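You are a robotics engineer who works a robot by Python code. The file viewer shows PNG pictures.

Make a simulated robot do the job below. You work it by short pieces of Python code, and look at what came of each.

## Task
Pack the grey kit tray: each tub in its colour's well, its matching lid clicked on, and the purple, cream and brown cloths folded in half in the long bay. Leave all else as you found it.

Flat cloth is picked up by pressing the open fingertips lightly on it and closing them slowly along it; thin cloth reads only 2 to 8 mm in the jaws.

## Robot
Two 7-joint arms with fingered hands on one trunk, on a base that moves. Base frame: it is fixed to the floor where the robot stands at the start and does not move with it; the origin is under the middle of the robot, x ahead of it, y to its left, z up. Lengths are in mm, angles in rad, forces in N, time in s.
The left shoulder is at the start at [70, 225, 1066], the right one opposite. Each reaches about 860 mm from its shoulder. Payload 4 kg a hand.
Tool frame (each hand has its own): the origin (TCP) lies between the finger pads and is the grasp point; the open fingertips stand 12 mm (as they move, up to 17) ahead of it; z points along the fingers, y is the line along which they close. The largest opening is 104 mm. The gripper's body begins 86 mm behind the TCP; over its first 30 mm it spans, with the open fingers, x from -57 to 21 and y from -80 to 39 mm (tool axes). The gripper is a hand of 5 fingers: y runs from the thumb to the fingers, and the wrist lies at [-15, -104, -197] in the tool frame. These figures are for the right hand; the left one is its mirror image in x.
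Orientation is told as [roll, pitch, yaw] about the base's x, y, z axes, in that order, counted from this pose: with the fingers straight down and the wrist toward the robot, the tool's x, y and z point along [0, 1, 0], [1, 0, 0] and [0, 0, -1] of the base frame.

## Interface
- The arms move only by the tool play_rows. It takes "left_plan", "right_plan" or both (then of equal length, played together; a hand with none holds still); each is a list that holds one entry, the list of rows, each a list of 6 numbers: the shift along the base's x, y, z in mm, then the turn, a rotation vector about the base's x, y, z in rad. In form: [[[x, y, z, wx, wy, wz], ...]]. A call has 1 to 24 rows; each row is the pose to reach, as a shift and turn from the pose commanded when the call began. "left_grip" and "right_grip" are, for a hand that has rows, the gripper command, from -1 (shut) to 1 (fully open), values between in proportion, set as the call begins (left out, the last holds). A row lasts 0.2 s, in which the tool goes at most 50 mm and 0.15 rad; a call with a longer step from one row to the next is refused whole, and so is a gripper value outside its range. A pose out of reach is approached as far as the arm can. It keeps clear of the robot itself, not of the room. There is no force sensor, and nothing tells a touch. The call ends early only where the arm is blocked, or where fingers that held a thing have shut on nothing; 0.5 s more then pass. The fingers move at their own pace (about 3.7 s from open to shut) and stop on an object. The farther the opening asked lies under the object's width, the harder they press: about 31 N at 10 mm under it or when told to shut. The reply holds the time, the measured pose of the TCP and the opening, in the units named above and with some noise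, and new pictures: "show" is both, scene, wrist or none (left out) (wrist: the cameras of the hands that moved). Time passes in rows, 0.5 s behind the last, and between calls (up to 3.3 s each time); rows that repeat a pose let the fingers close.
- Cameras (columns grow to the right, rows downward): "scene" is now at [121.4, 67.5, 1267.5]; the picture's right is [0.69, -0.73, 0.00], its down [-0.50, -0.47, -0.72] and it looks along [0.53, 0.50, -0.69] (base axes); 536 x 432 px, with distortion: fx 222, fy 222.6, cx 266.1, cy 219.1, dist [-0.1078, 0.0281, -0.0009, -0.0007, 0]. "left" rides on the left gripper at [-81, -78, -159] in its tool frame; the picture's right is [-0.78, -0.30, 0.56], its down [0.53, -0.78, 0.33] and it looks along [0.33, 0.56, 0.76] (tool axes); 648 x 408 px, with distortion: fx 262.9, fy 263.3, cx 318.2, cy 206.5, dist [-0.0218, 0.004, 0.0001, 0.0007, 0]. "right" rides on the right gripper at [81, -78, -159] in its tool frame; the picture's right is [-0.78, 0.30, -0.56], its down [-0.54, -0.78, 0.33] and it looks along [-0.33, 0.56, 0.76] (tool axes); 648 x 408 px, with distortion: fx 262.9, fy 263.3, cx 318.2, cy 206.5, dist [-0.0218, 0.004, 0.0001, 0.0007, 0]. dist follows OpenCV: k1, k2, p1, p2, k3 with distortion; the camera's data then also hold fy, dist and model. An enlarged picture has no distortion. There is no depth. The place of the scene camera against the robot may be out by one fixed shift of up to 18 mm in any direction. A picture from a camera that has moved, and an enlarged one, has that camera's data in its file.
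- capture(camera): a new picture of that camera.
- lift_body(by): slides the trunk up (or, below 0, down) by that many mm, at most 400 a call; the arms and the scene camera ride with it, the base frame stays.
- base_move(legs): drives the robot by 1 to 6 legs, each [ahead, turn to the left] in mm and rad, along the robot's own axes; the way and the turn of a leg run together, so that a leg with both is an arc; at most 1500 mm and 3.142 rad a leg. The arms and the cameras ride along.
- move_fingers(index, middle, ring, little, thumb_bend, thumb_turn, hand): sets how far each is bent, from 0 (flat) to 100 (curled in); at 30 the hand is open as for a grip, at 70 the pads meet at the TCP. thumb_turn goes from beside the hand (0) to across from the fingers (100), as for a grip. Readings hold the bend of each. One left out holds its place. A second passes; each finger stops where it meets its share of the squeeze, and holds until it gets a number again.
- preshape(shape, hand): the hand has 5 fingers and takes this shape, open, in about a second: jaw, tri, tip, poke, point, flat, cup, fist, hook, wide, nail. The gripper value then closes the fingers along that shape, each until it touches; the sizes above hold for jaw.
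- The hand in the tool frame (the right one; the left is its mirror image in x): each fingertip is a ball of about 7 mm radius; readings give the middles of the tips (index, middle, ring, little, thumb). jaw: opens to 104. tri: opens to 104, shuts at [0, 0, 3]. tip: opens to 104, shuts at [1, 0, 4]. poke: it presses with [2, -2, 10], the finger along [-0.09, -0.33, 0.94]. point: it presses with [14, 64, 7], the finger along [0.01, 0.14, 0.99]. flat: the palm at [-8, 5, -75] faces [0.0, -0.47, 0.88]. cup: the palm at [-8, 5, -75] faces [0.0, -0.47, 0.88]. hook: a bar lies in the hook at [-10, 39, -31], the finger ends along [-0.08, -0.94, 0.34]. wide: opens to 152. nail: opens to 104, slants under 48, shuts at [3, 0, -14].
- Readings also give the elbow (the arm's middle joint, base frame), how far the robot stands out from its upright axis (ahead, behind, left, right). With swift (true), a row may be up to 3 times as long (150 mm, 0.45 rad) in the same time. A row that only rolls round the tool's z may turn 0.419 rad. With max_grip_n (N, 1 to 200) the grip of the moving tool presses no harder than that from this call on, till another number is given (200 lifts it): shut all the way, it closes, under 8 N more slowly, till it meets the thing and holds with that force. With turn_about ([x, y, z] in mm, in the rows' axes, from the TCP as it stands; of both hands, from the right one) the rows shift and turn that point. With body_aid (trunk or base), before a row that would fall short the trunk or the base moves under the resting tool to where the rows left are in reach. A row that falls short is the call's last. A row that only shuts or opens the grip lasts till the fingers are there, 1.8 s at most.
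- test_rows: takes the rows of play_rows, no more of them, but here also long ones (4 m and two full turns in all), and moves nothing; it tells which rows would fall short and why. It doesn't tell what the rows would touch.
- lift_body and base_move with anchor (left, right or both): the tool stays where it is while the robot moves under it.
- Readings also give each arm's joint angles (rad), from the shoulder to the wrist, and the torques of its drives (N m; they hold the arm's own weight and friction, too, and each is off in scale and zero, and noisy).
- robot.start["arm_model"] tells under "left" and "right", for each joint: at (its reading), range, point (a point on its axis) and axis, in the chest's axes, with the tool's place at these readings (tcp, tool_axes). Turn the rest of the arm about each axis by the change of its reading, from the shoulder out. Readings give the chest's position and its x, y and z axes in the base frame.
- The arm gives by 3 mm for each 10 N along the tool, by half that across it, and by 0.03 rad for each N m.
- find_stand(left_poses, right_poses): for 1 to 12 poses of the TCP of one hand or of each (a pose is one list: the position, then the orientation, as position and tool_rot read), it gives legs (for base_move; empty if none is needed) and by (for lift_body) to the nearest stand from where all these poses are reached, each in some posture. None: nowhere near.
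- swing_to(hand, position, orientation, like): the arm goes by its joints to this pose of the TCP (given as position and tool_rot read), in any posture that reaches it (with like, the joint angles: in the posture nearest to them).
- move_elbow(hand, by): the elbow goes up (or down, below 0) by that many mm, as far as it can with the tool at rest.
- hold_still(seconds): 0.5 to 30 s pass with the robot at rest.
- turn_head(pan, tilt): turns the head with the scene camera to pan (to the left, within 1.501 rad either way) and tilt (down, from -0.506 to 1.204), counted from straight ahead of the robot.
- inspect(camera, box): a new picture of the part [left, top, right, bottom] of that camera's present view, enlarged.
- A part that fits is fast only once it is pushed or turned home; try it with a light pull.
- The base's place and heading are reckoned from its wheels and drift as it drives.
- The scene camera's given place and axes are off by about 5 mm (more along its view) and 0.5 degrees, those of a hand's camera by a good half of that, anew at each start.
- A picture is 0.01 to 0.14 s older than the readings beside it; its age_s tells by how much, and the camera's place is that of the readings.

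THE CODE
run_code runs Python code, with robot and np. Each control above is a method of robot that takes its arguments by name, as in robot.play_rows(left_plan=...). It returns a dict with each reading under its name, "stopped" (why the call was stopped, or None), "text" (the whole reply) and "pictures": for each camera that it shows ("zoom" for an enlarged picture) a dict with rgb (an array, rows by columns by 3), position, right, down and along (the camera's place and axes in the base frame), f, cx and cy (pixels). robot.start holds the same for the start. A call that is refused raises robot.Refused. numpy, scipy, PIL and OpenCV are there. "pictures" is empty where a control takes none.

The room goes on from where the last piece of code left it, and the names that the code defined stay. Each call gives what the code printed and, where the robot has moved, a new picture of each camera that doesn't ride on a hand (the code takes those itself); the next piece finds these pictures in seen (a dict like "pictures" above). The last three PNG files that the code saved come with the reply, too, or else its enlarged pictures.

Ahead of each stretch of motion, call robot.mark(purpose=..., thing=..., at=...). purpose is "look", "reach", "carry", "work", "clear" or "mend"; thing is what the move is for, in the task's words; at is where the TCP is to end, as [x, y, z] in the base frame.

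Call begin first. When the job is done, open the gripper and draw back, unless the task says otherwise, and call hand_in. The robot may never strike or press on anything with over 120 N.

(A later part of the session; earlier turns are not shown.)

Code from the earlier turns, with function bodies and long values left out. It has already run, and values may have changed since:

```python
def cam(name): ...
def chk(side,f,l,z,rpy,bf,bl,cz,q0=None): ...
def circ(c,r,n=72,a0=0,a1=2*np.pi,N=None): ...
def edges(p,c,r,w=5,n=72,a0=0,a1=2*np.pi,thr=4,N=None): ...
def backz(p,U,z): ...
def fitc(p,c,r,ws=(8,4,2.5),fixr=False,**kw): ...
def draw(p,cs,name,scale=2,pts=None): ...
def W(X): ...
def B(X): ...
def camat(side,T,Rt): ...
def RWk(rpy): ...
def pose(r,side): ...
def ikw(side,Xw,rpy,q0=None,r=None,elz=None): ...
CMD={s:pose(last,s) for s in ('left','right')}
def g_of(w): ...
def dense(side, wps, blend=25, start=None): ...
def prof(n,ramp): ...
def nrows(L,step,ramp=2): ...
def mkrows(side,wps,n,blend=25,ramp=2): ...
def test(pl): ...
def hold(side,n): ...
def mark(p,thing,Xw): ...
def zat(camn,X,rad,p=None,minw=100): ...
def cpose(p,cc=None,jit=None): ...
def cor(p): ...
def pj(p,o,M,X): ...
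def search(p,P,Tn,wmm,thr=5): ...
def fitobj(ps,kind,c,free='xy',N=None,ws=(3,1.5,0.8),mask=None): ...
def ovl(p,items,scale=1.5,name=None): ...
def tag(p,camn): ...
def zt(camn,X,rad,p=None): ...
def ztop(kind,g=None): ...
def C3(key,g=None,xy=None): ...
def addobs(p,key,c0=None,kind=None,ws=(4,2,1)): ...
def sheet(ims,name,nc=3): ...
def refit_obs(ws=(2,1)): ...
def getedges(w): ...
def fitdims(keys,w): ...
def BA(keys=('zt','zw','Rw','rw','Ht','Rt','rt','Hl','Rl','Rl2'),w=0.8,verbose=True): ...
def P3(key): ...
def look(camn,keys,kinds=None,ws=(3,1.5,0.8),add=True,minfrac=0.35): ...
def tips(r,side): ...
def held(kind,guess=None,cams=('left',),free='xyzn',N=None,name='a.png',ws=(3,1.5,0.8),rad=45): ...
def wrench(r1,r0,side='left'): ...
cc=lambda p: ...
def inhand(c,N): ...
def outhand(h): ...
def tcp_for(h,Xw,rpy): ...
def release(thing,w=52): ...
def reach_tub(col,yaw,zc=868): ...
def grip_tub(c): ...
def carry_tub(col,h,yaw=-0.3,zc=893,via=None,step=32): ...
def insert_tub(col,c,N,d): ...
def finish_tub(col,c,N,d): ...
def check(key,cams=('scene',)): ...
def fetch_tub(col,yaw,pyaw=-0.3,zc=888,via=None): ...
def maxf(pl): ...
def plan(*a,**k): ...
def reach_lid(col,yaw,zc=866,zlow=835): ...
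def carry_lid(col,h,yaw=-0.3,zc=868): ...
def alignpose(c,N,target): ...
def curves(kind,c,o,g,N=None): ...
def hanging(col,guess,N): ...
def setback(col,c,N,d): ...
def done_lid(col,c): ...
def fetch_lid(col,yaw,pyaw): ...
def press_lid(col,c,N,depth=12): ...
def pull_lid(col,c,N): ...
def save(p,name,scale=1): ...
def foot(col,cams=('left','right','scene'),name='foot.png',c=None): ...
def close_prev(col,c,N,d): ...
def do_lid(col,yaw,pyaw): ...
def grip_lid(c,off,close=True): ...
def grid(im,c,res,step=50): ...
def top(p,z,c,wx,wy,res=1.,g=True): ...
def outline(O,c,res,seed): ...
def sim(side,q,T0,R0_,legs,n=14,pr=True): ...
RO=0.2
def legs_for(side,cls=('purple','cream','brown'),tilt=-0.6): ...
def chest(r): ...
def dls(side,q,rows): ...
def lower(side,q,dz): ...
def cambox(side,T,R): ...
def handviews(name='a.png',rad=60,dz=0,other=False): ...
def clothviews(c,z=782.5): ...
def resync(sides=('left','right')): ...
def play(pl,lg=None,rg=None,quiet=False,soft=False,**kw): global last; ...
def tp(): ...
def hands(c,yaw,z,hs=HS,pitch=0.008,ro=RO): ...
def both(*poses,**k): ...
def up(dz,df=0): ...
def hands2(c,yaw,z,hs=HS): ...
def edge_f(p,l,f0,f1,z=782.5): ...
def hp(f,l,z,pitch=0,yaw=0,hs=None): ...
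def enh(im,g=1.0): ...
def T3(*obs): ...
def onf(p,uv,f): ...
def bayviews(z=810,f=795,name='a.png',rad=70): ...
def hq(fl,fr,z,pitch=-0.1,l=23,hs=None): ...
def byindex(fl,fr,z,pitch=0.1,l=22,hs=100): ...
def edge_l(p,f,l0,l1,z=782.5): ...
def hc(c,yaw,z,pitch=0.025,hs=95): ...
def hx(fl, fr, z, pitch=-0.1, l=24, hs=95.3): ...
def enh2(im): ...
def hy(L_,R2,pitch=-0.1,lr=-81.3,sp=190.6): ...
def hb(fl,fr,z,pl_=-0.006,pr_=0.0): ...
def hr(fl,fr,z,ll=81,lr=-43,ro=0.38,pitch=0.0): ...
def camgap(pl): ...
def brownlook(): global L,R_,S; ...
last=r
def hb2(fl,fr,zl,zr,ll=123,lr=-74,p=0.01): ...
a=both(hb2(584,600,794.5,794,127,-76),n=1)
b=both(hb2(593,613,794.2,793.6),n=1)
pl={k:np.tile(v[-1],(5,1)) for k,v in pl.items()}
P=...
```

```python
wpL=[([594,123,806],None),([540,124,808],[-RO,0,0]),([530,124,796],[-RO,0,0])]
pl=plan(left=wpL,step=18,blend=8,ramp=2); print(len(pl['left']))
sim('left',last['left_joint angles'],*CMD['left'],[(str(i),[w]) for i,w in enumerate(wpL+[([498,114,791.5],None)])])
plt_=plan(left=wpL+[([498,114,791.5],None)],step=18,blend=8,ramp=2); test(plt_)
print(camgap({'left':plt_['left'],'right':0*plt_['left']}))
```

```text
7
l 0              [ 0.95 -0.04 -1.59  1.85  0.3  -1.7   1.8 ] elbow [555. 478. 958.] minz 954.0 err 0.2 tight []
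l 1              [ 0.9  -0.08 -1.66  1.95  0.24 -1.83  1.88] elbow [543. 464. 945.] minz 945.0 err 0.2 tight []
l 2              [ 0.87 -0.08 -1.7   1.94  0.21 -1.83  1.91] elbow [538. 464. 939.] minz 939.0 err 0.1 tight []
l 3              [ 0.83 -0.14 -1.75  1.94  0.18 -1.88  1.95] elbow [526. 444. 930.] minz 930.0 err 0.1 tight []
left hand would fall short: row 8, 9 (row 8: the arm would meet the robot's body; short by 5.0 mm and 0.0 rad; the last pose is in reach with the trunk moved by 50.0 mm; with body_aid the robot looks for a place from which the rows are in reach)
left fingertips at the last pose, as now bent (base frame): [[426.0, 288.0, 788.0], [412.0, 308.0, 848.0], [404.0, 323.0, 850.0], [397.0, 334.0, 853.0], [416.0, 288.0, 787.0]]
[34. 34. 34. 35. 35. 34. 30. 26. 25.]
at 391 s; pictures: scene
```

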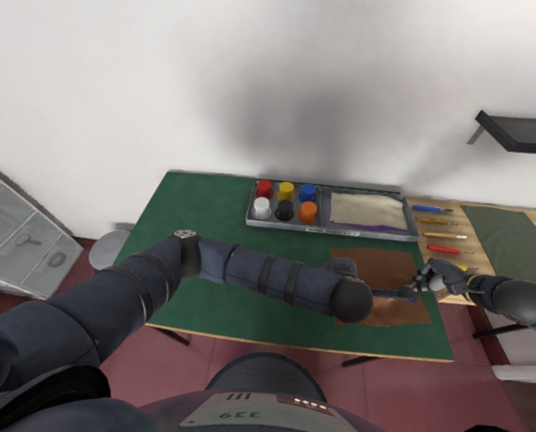

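```python
mark('mend','brown cloth',[520,117,792])
r=play(plan(left=[([594,123,804],None)],n=2),soft=True)
pl=plan(left=[([556,124,806],[-RO,0,0]),([550,124,796],[-RO,0,0])],step=16,blend=6,ramp=2)
r=play(pl,lg=15,soft=True); tp()
pl=plan(left=[([550,124,791.5],None),([519,117,791.5],None)],step=9,blend=2,ramp=1); test(pl)
r=play(pl,soft=True); tp()
brownlook()
```

```text
left at [594.1 122.7 803.8] err [ 0.1 -0.3 -0.2] [ 0.001 -0.003  0.002] w 0.0 elbow [554. 478. 957.] t 392.4
left at [549.6 124.2 796.3] err [-0.4  0.2  0.3] [0.001 0.    0.002] w 14.9 elbow [532. 470. 932.] t 394.1
  left index/thumb [[564.2, 122.6, 793.0], [533.5, 123.6, 793.5]] [63. 64.]
  right index/thumb [[622.5, -72.1, 787.9], [608.3, -73.4, 790.3]] [68. 70.]
every row is in reach
left fingertips at the last pose, as now bent (base frame): [[454.0, 304.0, 788.0], [430.0, 316.0, 836.0], [420.0, 331.0, 842.0], [415.0, 341.0, 845.0], [425.0, 294.0, 789.0]]
left at [519.7 116.8 792.4] err [ 0.7 -0.2  0.9] [ 0.001 -0.002  0.003] w 16.8 elbow [497. 458. 901.] t 395.6
  left index/thumb [[531.9, 115.1, 789.2], [506.2, 116.0, 790.4]] [67. 64.]
  right index/thumb [[622.6, -72.1, 787.9], [608.4, -73.3, 790.3]] [68. 70.]
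140 (519.5, 0.12) (714.0, 0.11) 616.75 194.5
131 (526.0, 0.11) (715.0, 0.1) 620.5 189.0
27 (506.0, 0.11) (727.5, 0.1) 616.75 221.5
-76 (523.5, 0.13) (725.0, 0.1) 624.25 201.5
-88 (525.0, 0.13) (726.0, 0.1) 625.5 201.0
at 396 s; pictures: scene, a.png, b.png, c.png
```

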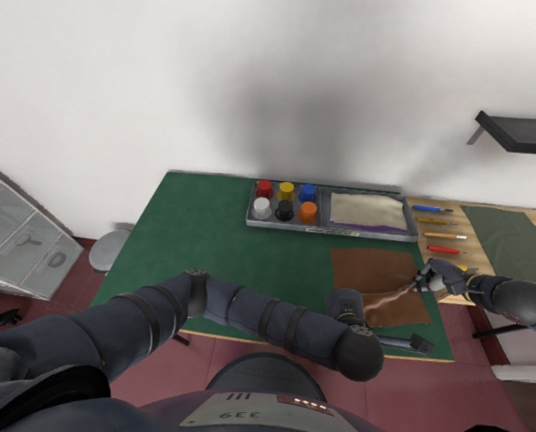

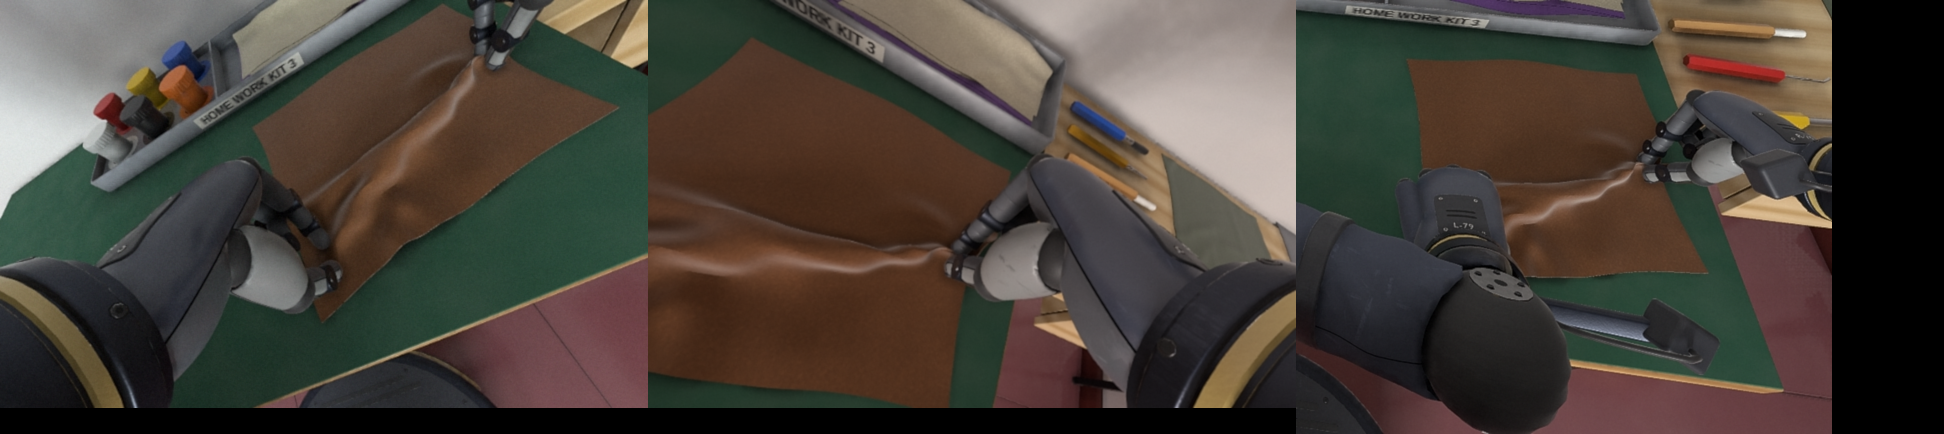

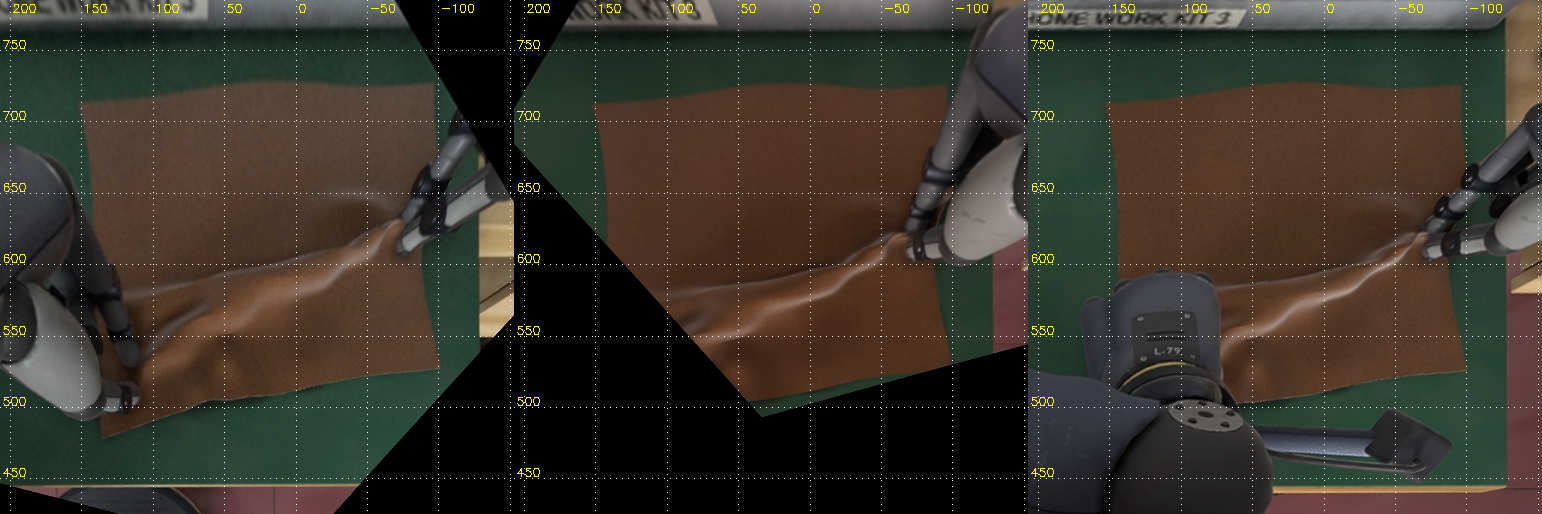

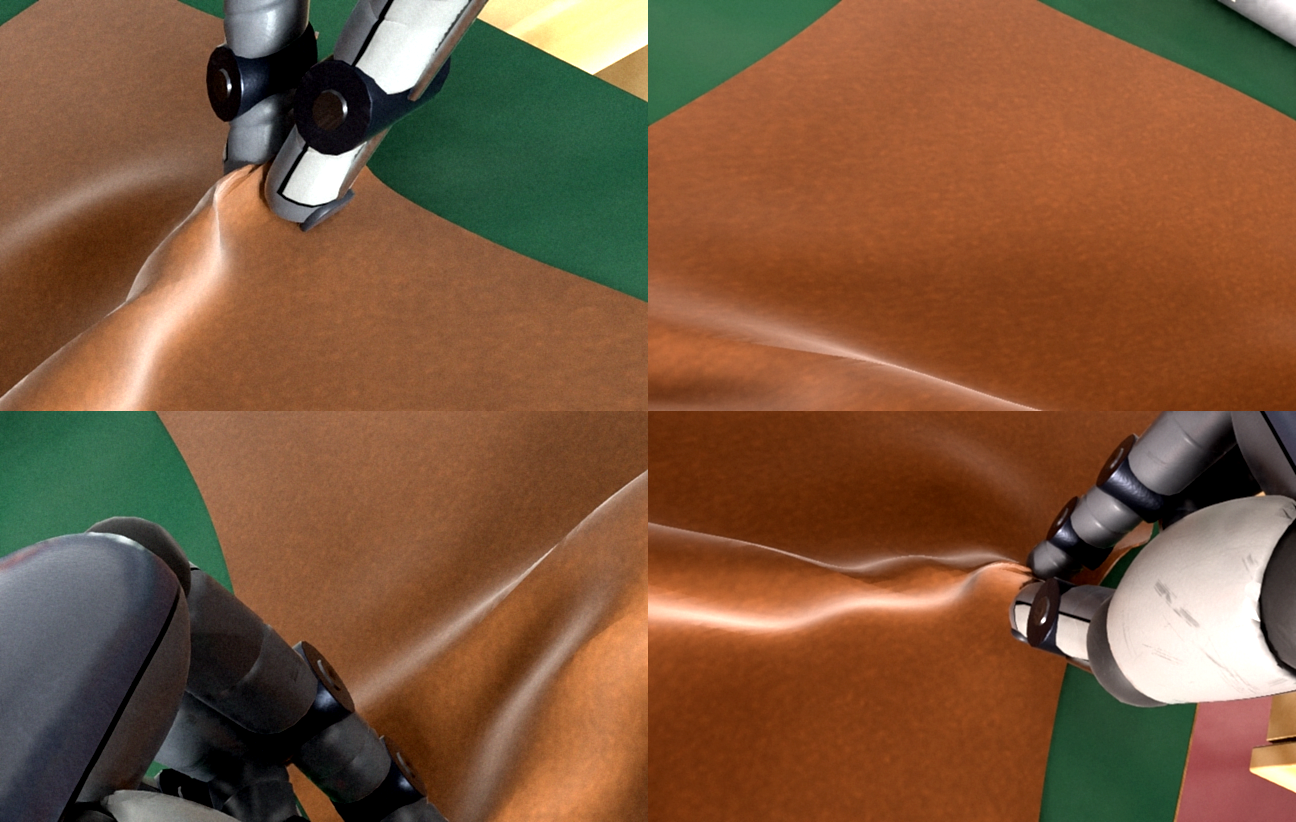

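```python
mark('reach','brown cloth',[569,116,808])
r=play(plan(left=[([520,117,808],None)],n=2),soft=True)
r=play(plan(left=[([535,117,814],None),([569,116,812],[-RO,0.005,0.12])],step=14,blend=8,ramp=2),lg=34,soft=True); tp()
L,R_,S=clothviews((590,60))
P=[zt('left',B([570,115,790]),45),zt('right',B([572,105,790]),45)]
ims=[top(p,zz,(572,105),110,100,0.2) for zz in (782.5,795) for p in P]
sheet([np.clip((i-10.)*2.0,0,255).astype(np.uint8) for i in ims],'c.png',2)
```

```text
left at [519.4 117.  807.8] err [-0.6  0.  -0.2] [0.003 0.    0.002] w 13.5 elbow [500. 454. 904.] t 396.5
left at [569.  116.2 812.2] err [-0.   0.2  0.2] [ 0.003 -0.003 -0.005] w 32.7 elbow [520. 451. 923.] t 398.1
  left index/thumb [[593.5, 118.2, 808.4], [544.6, 113.4, 809.3]] [56. 57.]
  right index/thumb [[622.6, -72.2, 787.9], [608.4, -73.4, 790.3]] [68. 70.]
at 398 s; pictures: scene, a.png, b.png, c.png
```

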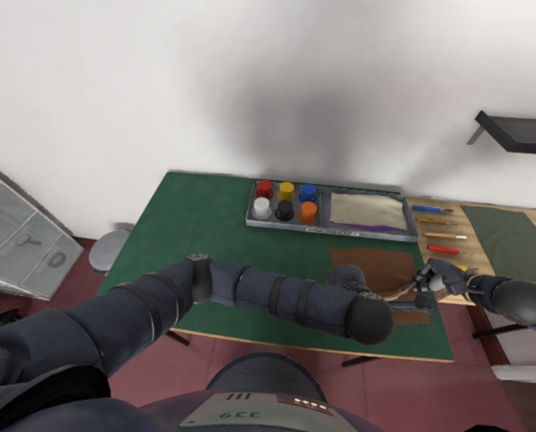

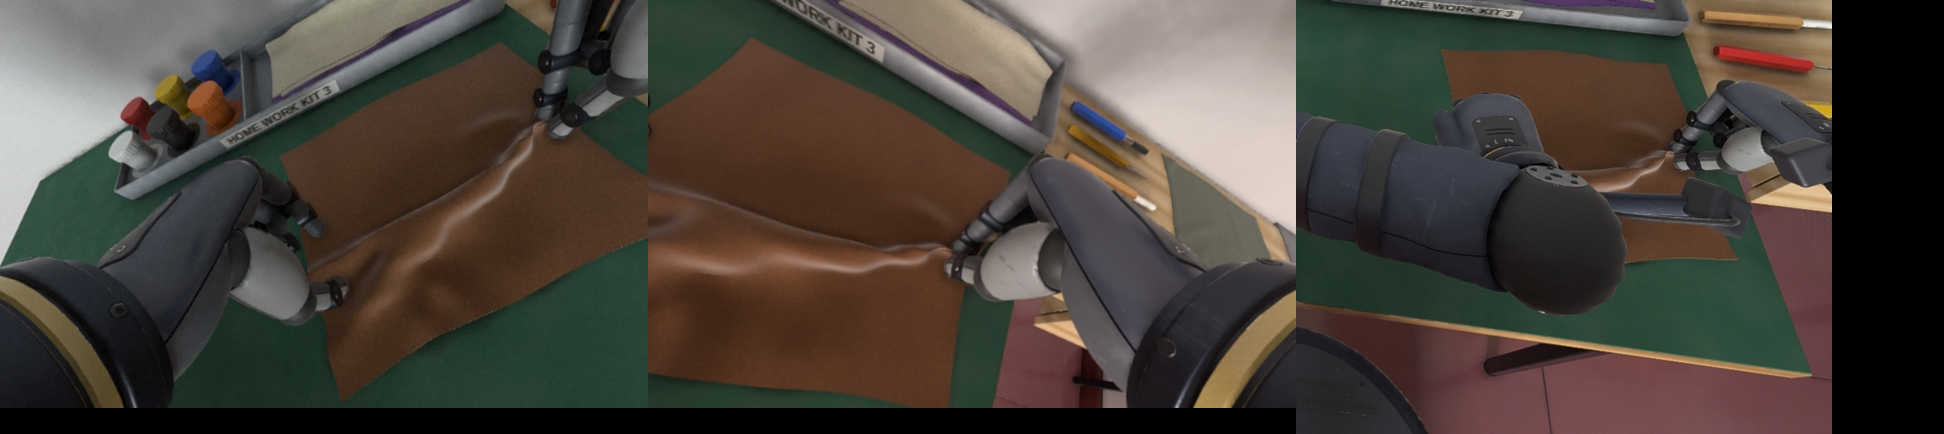

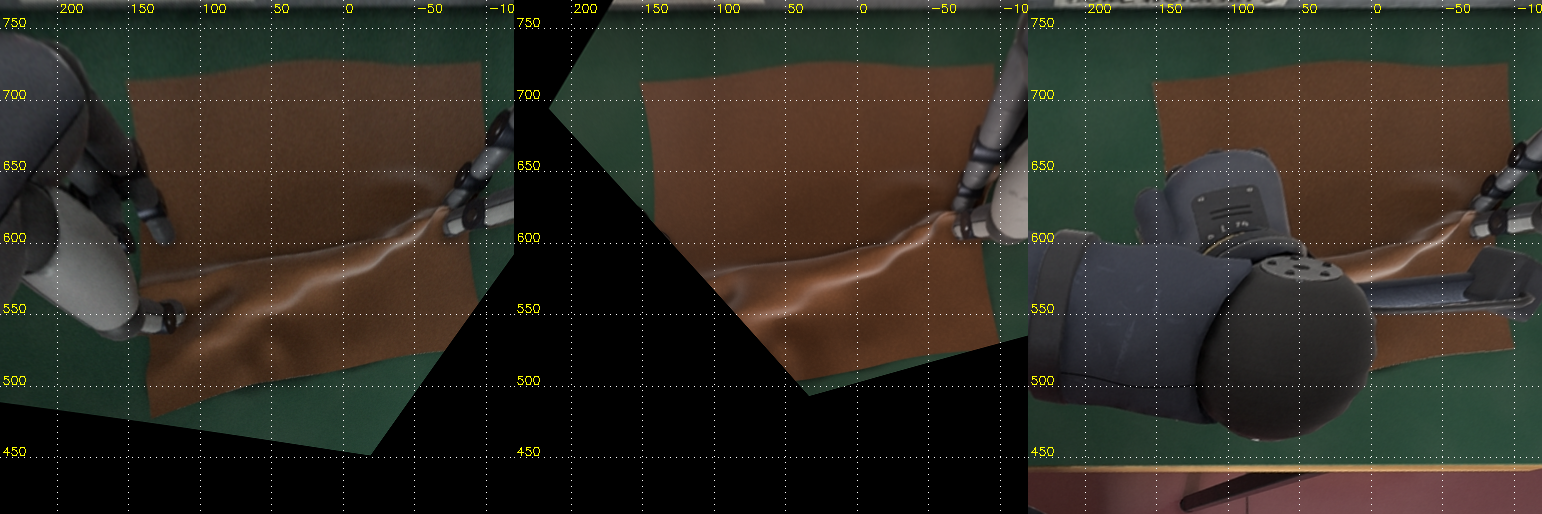

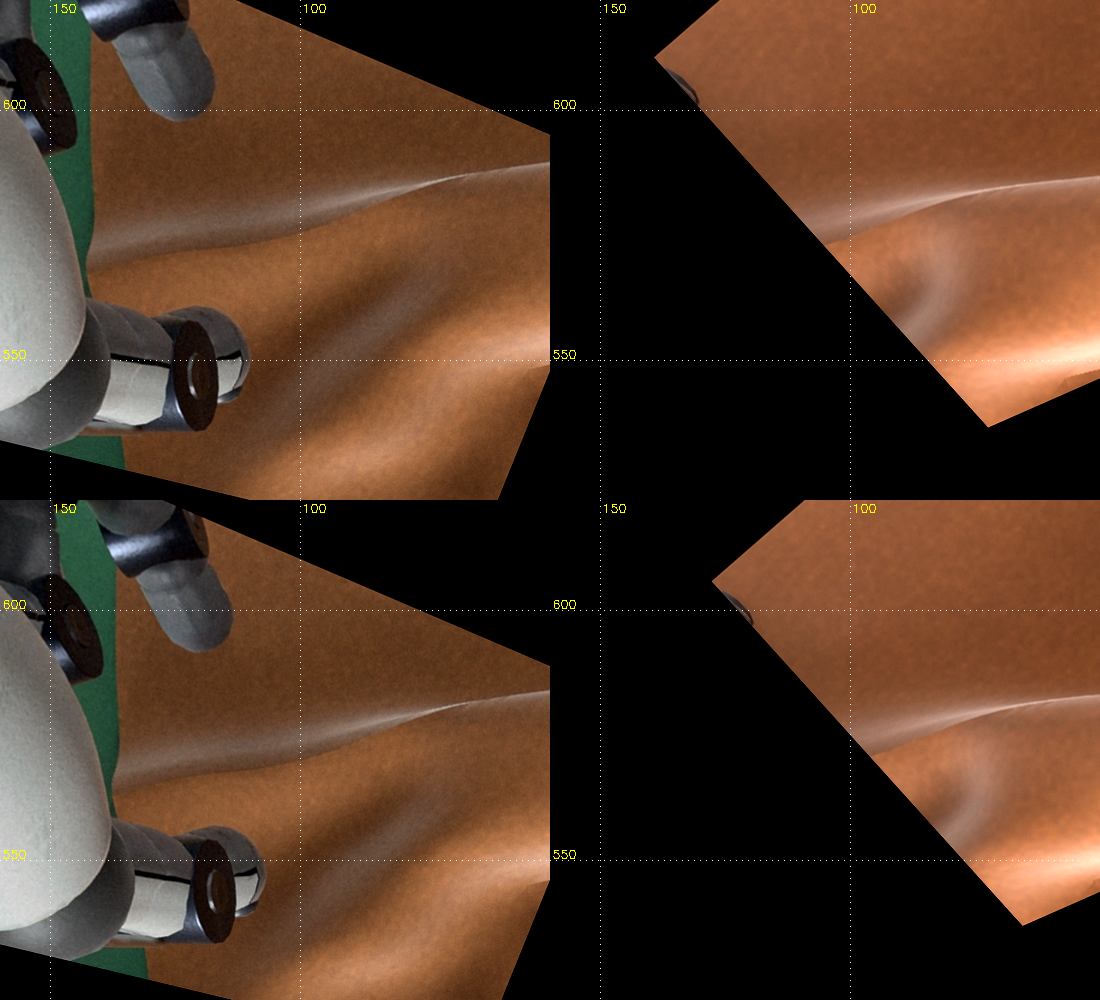

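```python
mark('reach','brown cloth',[576,117,791.5])
r=play(plan(left=[([575.5,117,803],None),([575.5,117,791.4],[-RO,0.005,0.12])],n=5),lg=43,soft=True); tp()
r=play(hold('left',9),lg=0,max_grip_n=20,soft=True); tp()
print(last['left_fingertips'])
L,R_,S=clothviews((590,60))
P=[zt('left',B([575,115,790]),35),zt('right',B([577,105,790]),45)]
sheet([np.clip((p['rgb']-20.)*2.2,0,255).astype(np.uint8) for p in P],'c.png',2)
```

```text
left at [575.5 117.  792.6] err [ 0.  -0.   1.2] [ 0.003 -0.003 -0.005] w 41.2 elbow [516. 457. 918.] t 399.3
  left index/thumb [[603.9, 119.4, 788.8], [546.5, 114.2, 789.6]] [53. 55.]
  right index/thumb [[622.4, -72.0, 788.0], [608.3, -73.2, 790.4]] [68. 70.]
left at [575.2 117.3 791.5] err [-0.3  0.3  0.1] [ 0.001 -0.002  0.002] w 9.6 elbow [515. 458. 917.] t 402.9
  left index/thumb [[585.1, 116.9, 790.5], [571.5, 115.7, 790.3]] [70. 70.]
  right index/thumb [[622.4, -72.1, 787.9], [608.2, -73.3, 790.3]] [68. 70.]
[[-1.4, 9.7, 1.3], [8.5, -1.2, -59.3], [24.6, -4.0, -64.9], [37.0, -5.5, -69.6], [-0.9, -3.9, 1.4]]
at 405 s; pictures: scene, a.png, b.png, c.png
```

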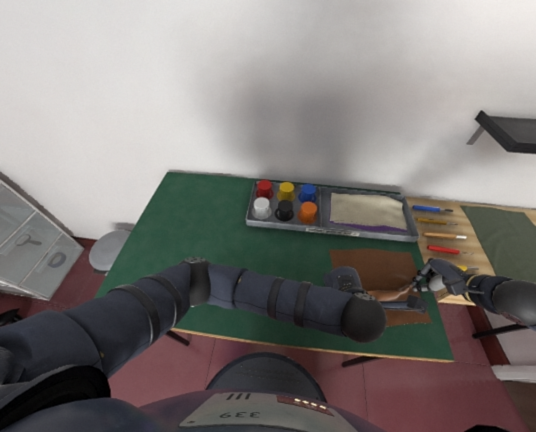

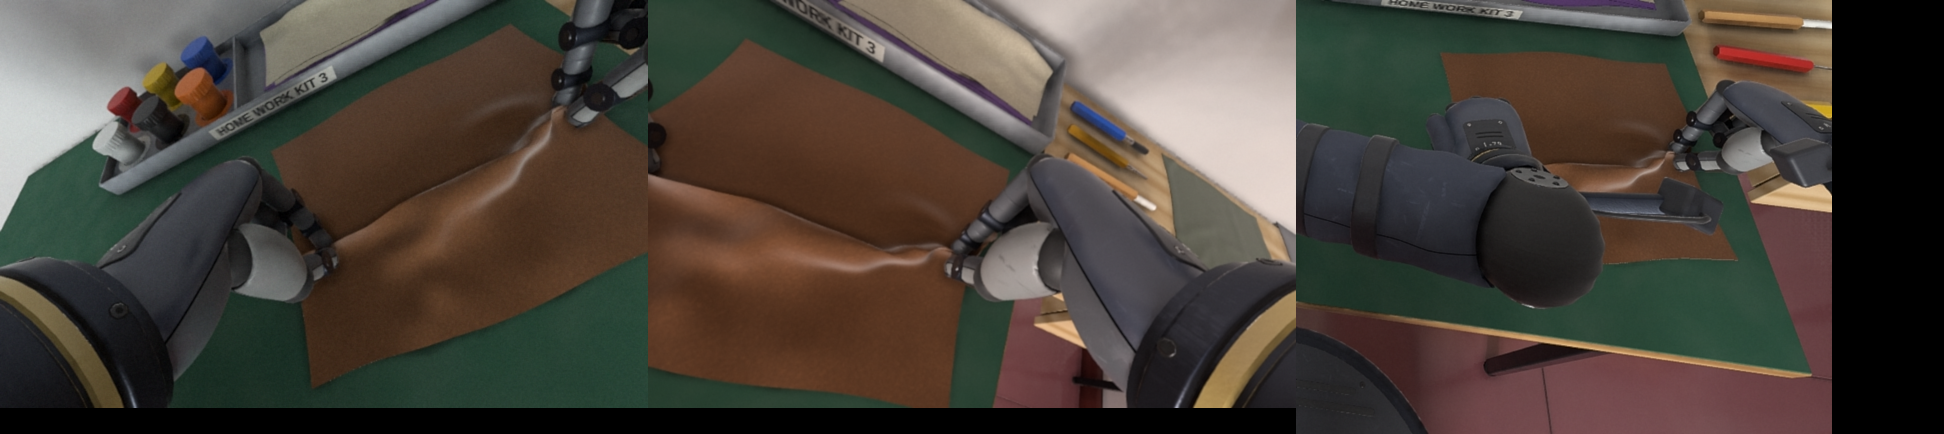

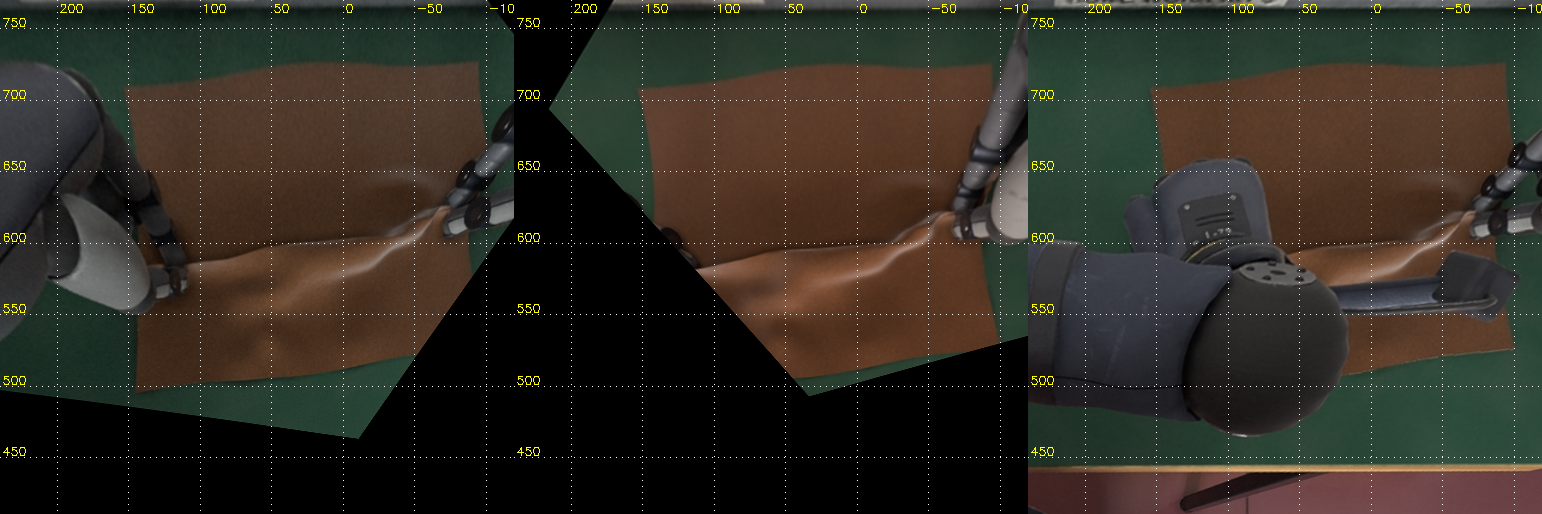

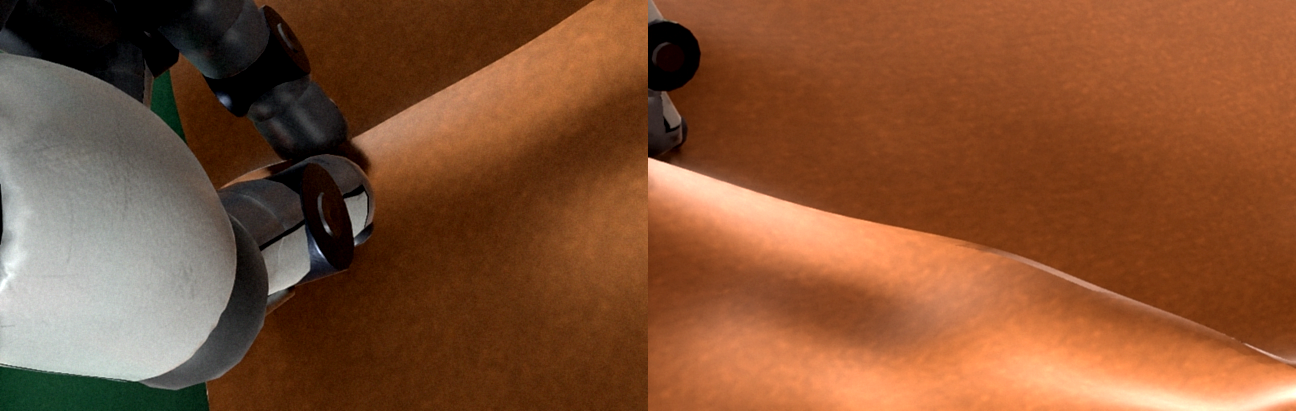

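```python
mark('carry','brown cloth',[606,22,835])
pl=plan(left=[([577,118,808],None),([596,123,835],[-RO,0.0,0.06])],right=[([617,-74.5,808],None),([620,-76,835],[RO,0.0,0.03])],step=10,blend=10)
print(len(pl['left']),camgap(pl))
r=play(pl,soft=True); tp()
L,R_,S=clothviews((610,27))
handviews('c.png',rad=70,other=True)
```

```text
7 [19. 20. 22. 26. 30. 32. 34.]
left at [595.6 122.9 835. ] err [-0.4 -0.1  0. ] [0.001 0.    0.001] w 8.9 elbow [558. 467. 964.] t 406.4
right at [620.3 -76.6 834.8] err [ 0.3 -0.6 -0.2] [0.001 0.    0.   ] w 0.0 elbow [ 266. -271. 1145.] t 406.4
  left index/thumb [[605.1, 121.7, 833.8], [591.4, 121.9, 833.4]] [70. 71.]
  right index/thumb [[625.7, -74.1, 829.2], [612.3, -76.3, 830.5]] [68. 70.]
at 408 s; pictures: scene, a.png, b.png, c.png
```

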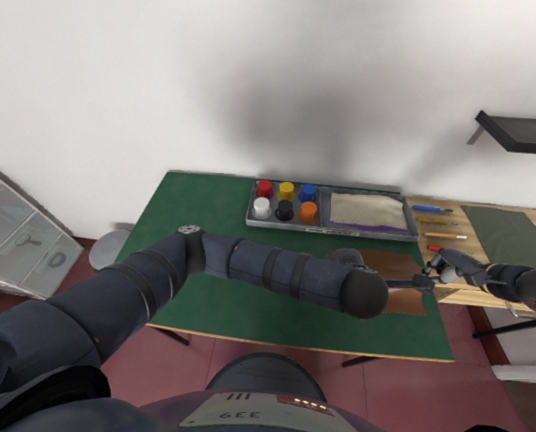

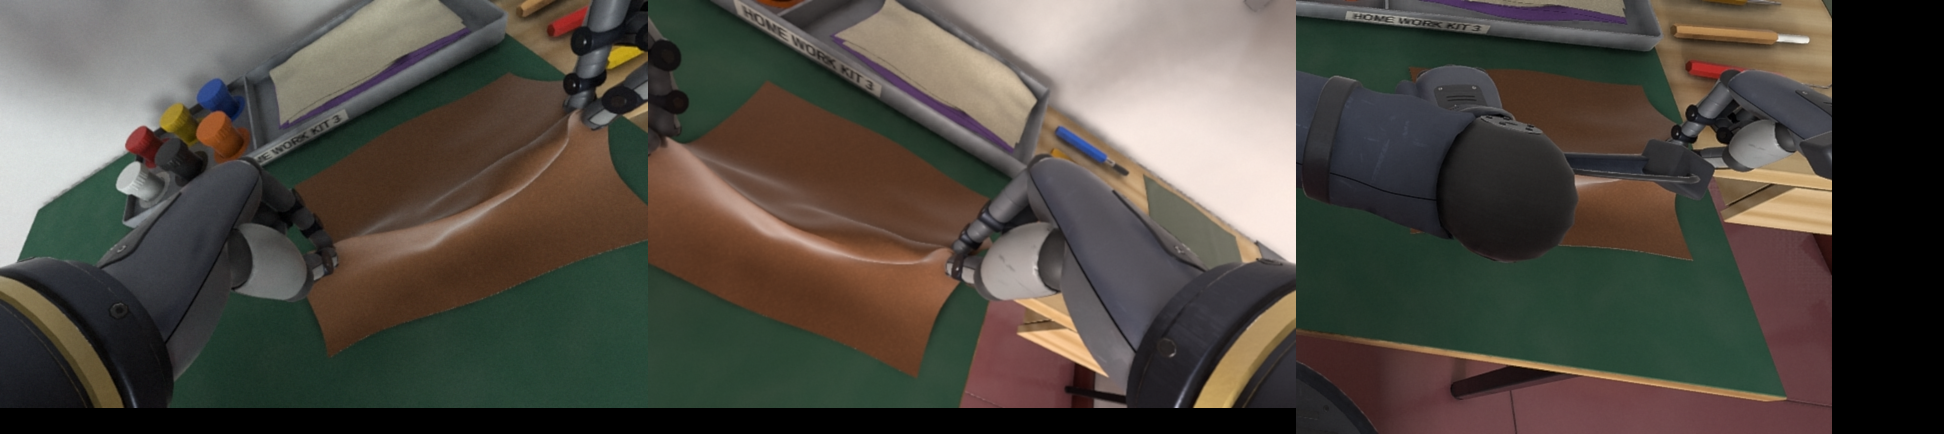

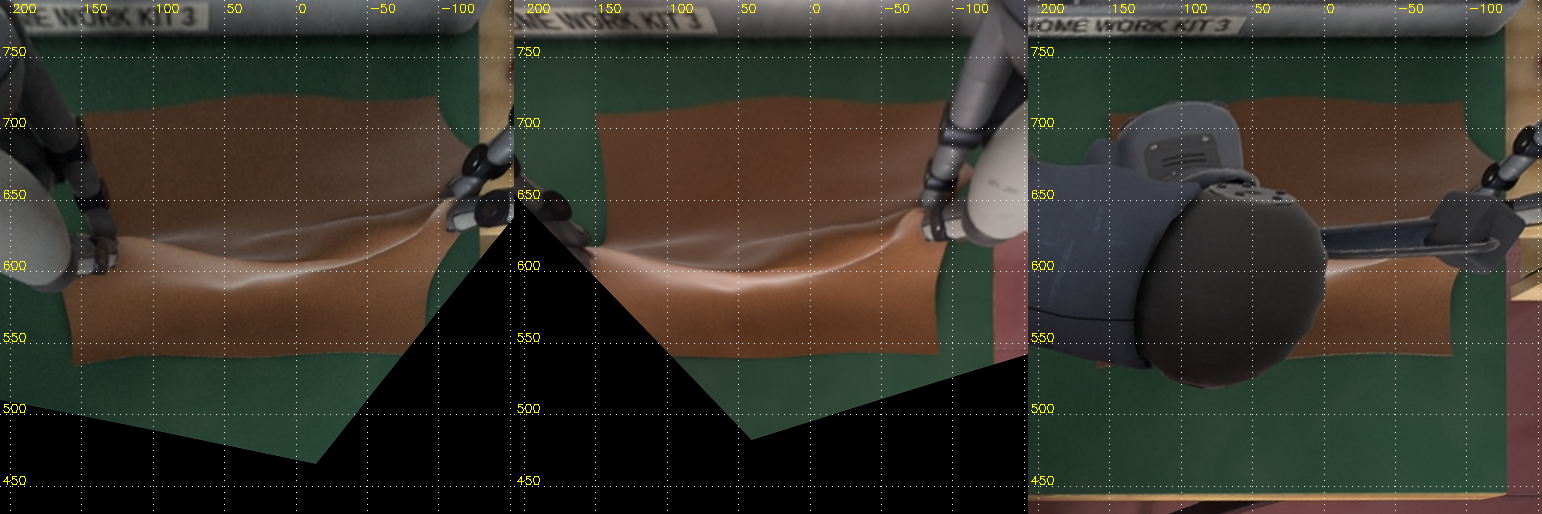

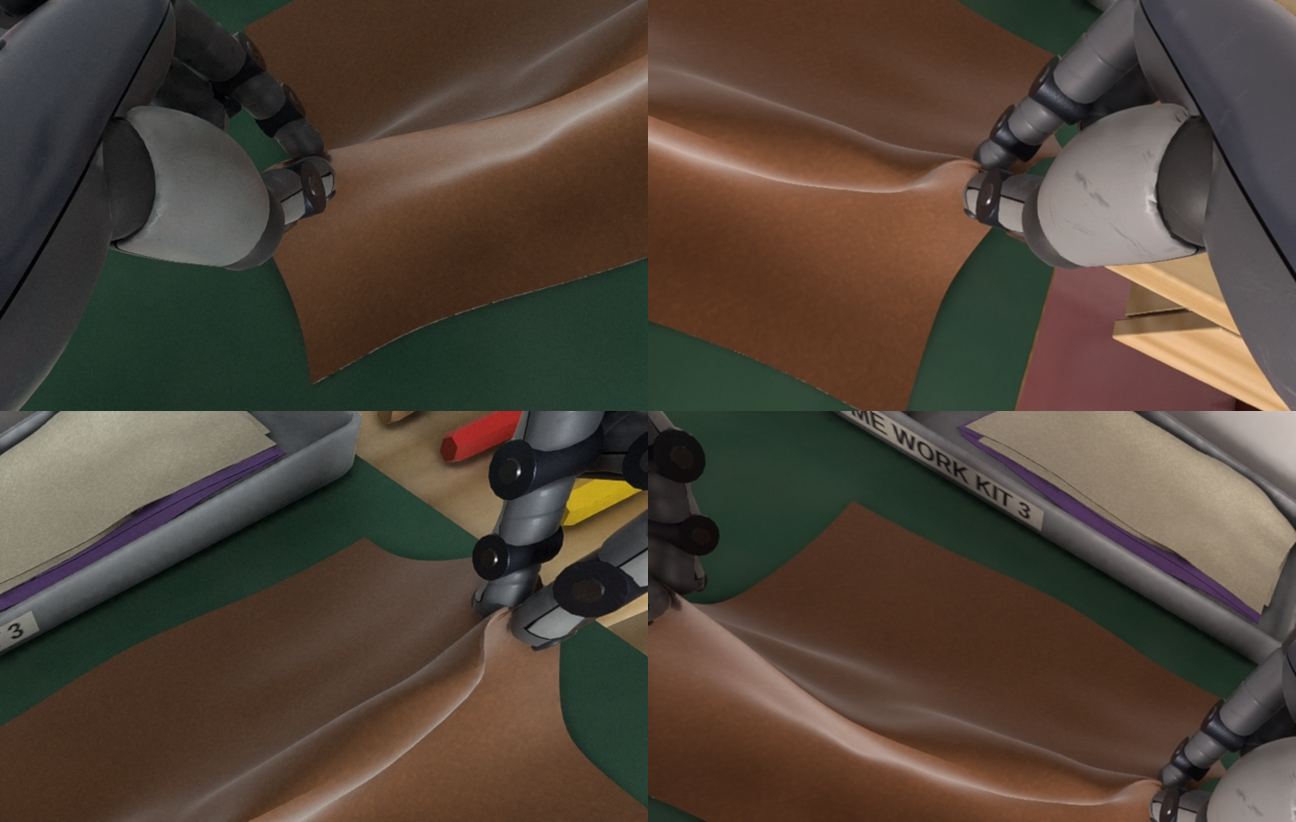

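```python
OFFB={'left':2.8,'right':-1.3}
def hz(L_,R2,l=26,pitch=-0.1,sp=207.5):
    # L_, R2: (f,z) of each pinch's TCP height; sp: distance between the pinches
    d=np.sqrt(sp**2-(L_[0]-R2[0])**2-(L_[1]-R2[1])**2)+1.8
    return {'left':([L_[0]-OFFB['left'],l+d/2,L_[1]-2.5],[-RO,pitch,0]),'right':([R2[0]-OFFB['right'],l-d/2,R2[1]+1],[RO,pitch,0])}
wps=[hz((630,885),(640,880),24,-0.05,205),hz((690,965),(690,952),25,-0.12),hz((740,996),(740,981),26,-0.12),hz((788,990),(788,975),26,-0.12)]
for s_ in ('left','right'):
    q=last[s_+'_joint angles']
    sim(s_,q,*CMD[s_],[(str(i),[w[s_]]) for i,w in enumerate(wps+[hz((785,880),(785,895)),hz((870,815),(885,815),26,0)])])
pl=both(*wps,step=26,blend=30,ramp=3); print(len(pl['left']),camgap(pl))
test(pl)
```

```text
l 0              [ 1.06 -0.05 -1.46  1.9   0.37 -1.79  1.71] elbow [576. 476. 992.] minz 965.0 err 0.1 tight []
l 1              [ 1.21 -0.05 -1.31  1.82  0.46 -1.79  1.58] elbow [ 598.  476. 1041.] minz 994.0 err 0.1 tight []
l 2              [ 1.28 -0.05 -1.24  1.68  0.52 -1.71  1.47] elbow [ 606.  476. 1065.] minz 1042.0 err 0.1 tight []
l 3              [ 1.3  -0.05 -1.23  1.52  0.53 -1.58  1.39] elbow [ 607.  476. 1070.] minz 1065.0 err 0.2 tight []
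l 4              [ 1.13 -0.02 -1.35  1.47  0.4  -1.42  1.45] elbow [ 589.  484. 1016.] minz 1016.0 err 0.1 tight []
l 5              [ 1.14 -0.17 -1.32  0.9   0.54 -1.08  1.21] elbow [ 584.  438. 1021.] minz 1015.0 err 0.1 tight []
r 0              [ 1.56  1.73 -1.88  2.24 -2.09  0.65 -2.35] elbow [ 260. -271. 1145.] minz 1145.0 err 0.2 tight []
r 1              [ 1.67  1.66 -1.74  2.17 -1.92  0.78 -2.42] elbow [ 287. -272. 1147.] minz 1145.0 err 0.1 tight []
r 2              [ 1.71  1.51 -1.69  2.02 -1.84  0.84 -2.46] elbow [ 336. -269. 1154.] minz 1147.0 err 0.1 tight []
r 3              [ 1.69  1.37 -1.71  1.85 -1.81  0.8  -2.49] elbow [ 380. -260. 1159.] minz 1154.0 err 0.2 tight []
r 4              [ 1.56  1.34 -1.79  1.82 -1.95  0.62 -2.4 ] elbow [ 388. -258. 1145.] minz 1145.0 err 0.1 tight []
r 5              [ 1.42  0.96 -1.8   1.24 -1.59  0.54 -2.75] elbow [ 498. -198. 1115.] minz 1115.0 err 0.1 tight []
14 [35. 37. 40. 43. 44. 45. 45. 45. 46. 46. 46. 46. 46. 46.]
every row is in reach
left fingertips at the last pose, as now bent (base frame): [[691.0, 412.0, 987.0], [667.0, 425.0, 1043.0], [658.0, 441.0, 1045.0], [652.0, 453.0, 1048.0], [679.0, 408.0, 985.0]]
right fingertips at the last pose, as now bent (base frame): [[767.0, 221.0, 973.0], [762.0, 195.0, 1032.0], [766.0, 178.0, 1034.0], [770.0, 166.0, 1036.0], [756.0, 214.0, 971.0]]
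at 408 s; pictures: scene
```

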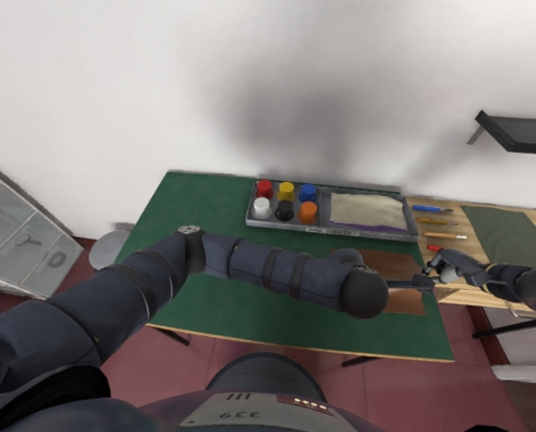

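```python
mark('carry','brown cloth',[788,26,982])
r=play(pl,soft=True); tp()
ZL1,ZL2,ZR1,ZR2=[zt('scene',B([790,130,865]),80),zt('right',B([790,130,865]),80),zt('scene',B([790,-80,865]),80),zt('left',B([790,-80,865]),80)]
sheet([np.clip(p['rgb']*1.5,0,255).astype(np.uint8) for p in (ZL1,ZL2,ZR1,ZR2)],'a.png',2)
```

```text
left at [785.5 129.9 987.5] err [ 0.3 -0.5  0. ] [ 0.005  0.001 -0.004] w 8.9 elbow [ 617.  489. 1124.] t 411.5
right at [789.8 -78.7 975.8] err [ 0.5 -0.3 -0.2] [0.001 0.001 0.005] w 0.0 elbow [ 380. -260. 1162.] t 411.5
  left index/thumb [[794.9, 128.1, 987.4], [782.2, 129.4, 984.3]] [70. 71.]
  right index/thumb [[795.6, -77.0, 972.3], [782.1, -79.2, 971.1]] [68. 70.]
at 413 s; pictures: scene, a.png
```

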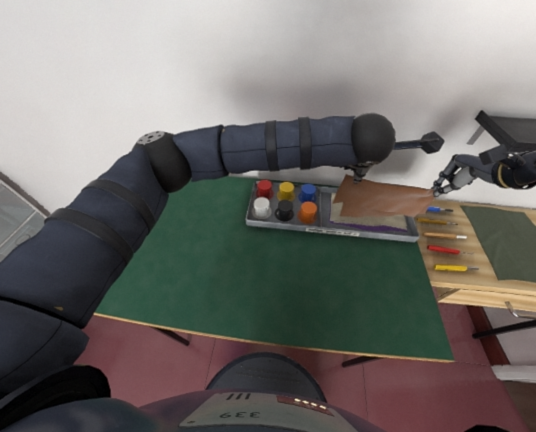

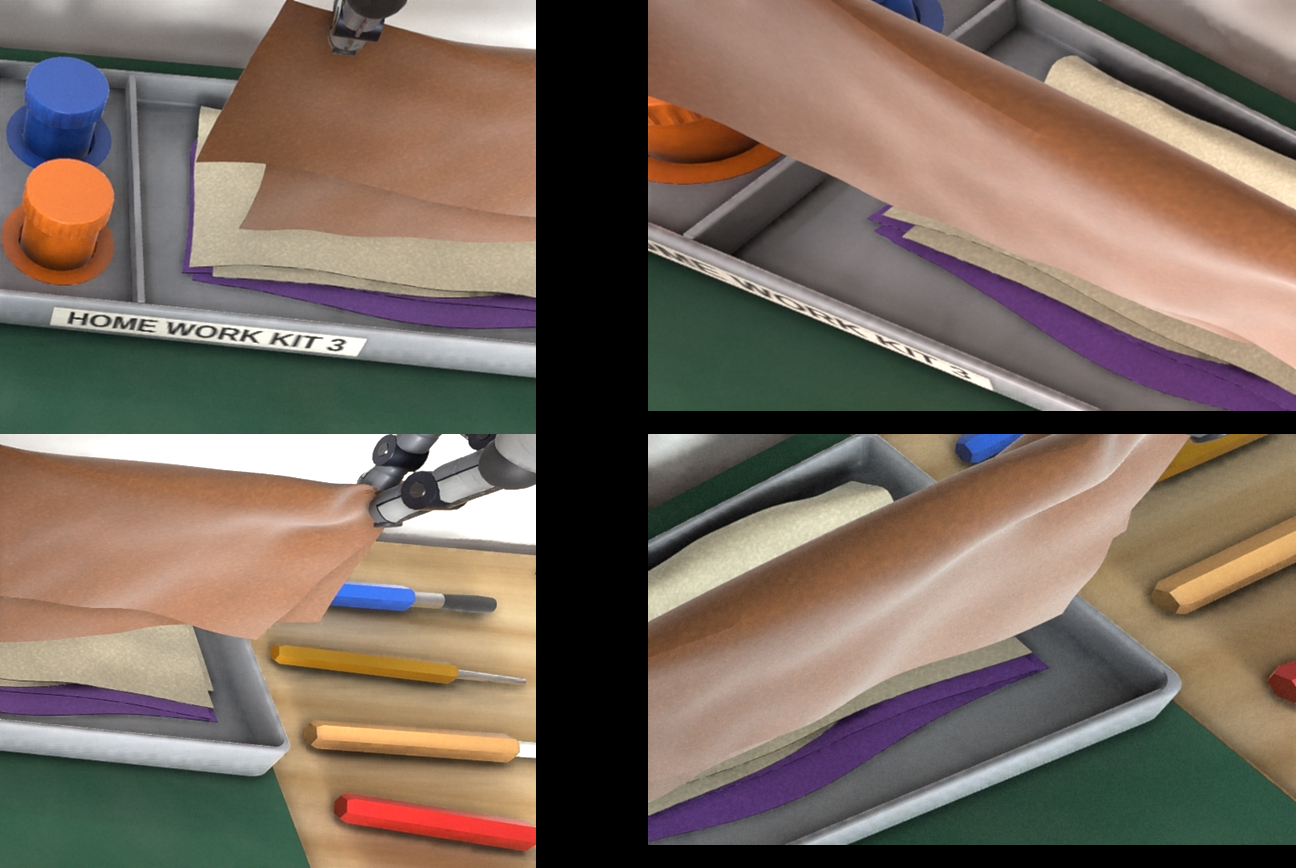

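```python
print('near R',T3((ZR1,(257,639-434)),(ZR2,(1063-648,613-434))))
print('far R?',T3((ZR1,(320,621-434)),(ZR2,(1124-648,531-434))), [onf(ZR1,(320,621-434),f_) for f_ in (785,795,805)])
print('near L',[onf(ZL1,(197,162),f_) for f_ in (775,785,795)])
print('far L',[onf(ZL1,(240,228),f_) for f_ in (785,795,805)])
for uv in [(197,162),(265,163),(350,175),(440,200),(535,218)]: print('near',onf(ZL1,uv,785))
for uv in [(0,597),(100,607),(170,617),(257,639)]: print('near',onf(ZR1,(uv[0],uv[1]-434),785))
for uv in [(240,228),(330,229),(440,242),(535,241)]: print('far',onf(ZL1,uv,795))
for uv in [(0,642),(100,635),(180,625),(320,621)]: print('far',onf(ZR1,(uv[0],uv[1]-434),795))
L=tag(cam('left'),'left'); R_=tag(cam('right'),'right')
P=[zt('left',B([790,150,890]),60),zt('right',B([790,-100,880]),60),zt('right',B([785,160,895]),50),zt('left',B([795,-105,870]),45)]
sheet([np.clip(p['rgb']*1.5,0,255).astype(np.uint8) for p in P],'a.png',2)
sheet([np.clip(p['rgb']*1.5,0,255).astype(np.uint8) for p in (L,R_)],'b.png',2)
```

```text
near R (array([787.9, -77.1, 870.6]), [0.5, 0.5])
far R? (array([ 806.1, -114.1,  869.3]), [0.1, 0.1]) [array([785. , -94.7, 891.5]), array([ 795., -104.,  881.]), array([ 805. , -113.2,  870.5])]
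near L [array([775. , 172.5, 908. ]), array([785. , 169.5, 897.6]), array([795. , 166.5, 887.3])]
far L [array([785. , 138.1, 853.8]), array([795. , 134.4, 842.4]), array([805. , 130.7, 831. ])]
near [785.  169.5 897.6]
near [785.  139.  901.3]
near [785.   99.3 898.7]
near [785.   54.2 887.6]
near [785.    8.3 881.5]
near [785.   59.2 886.7]
near [785.    9.4 886.4]
near [785.  -26.1 883.9]
near [785.  -74.  873.8]
far [795.  134.4 842.4]
far [795.   91.4 848.3]
far [795.   37.  846.7]
far [795.   -5.7 854.3]
far [795.   40.4 840.4]
far [795.   -6.7 854. ]
far [795.  -41.3 867.9]
far [ 795. -104.  881.]
at 415 s; pictures: a.png, b.png
```

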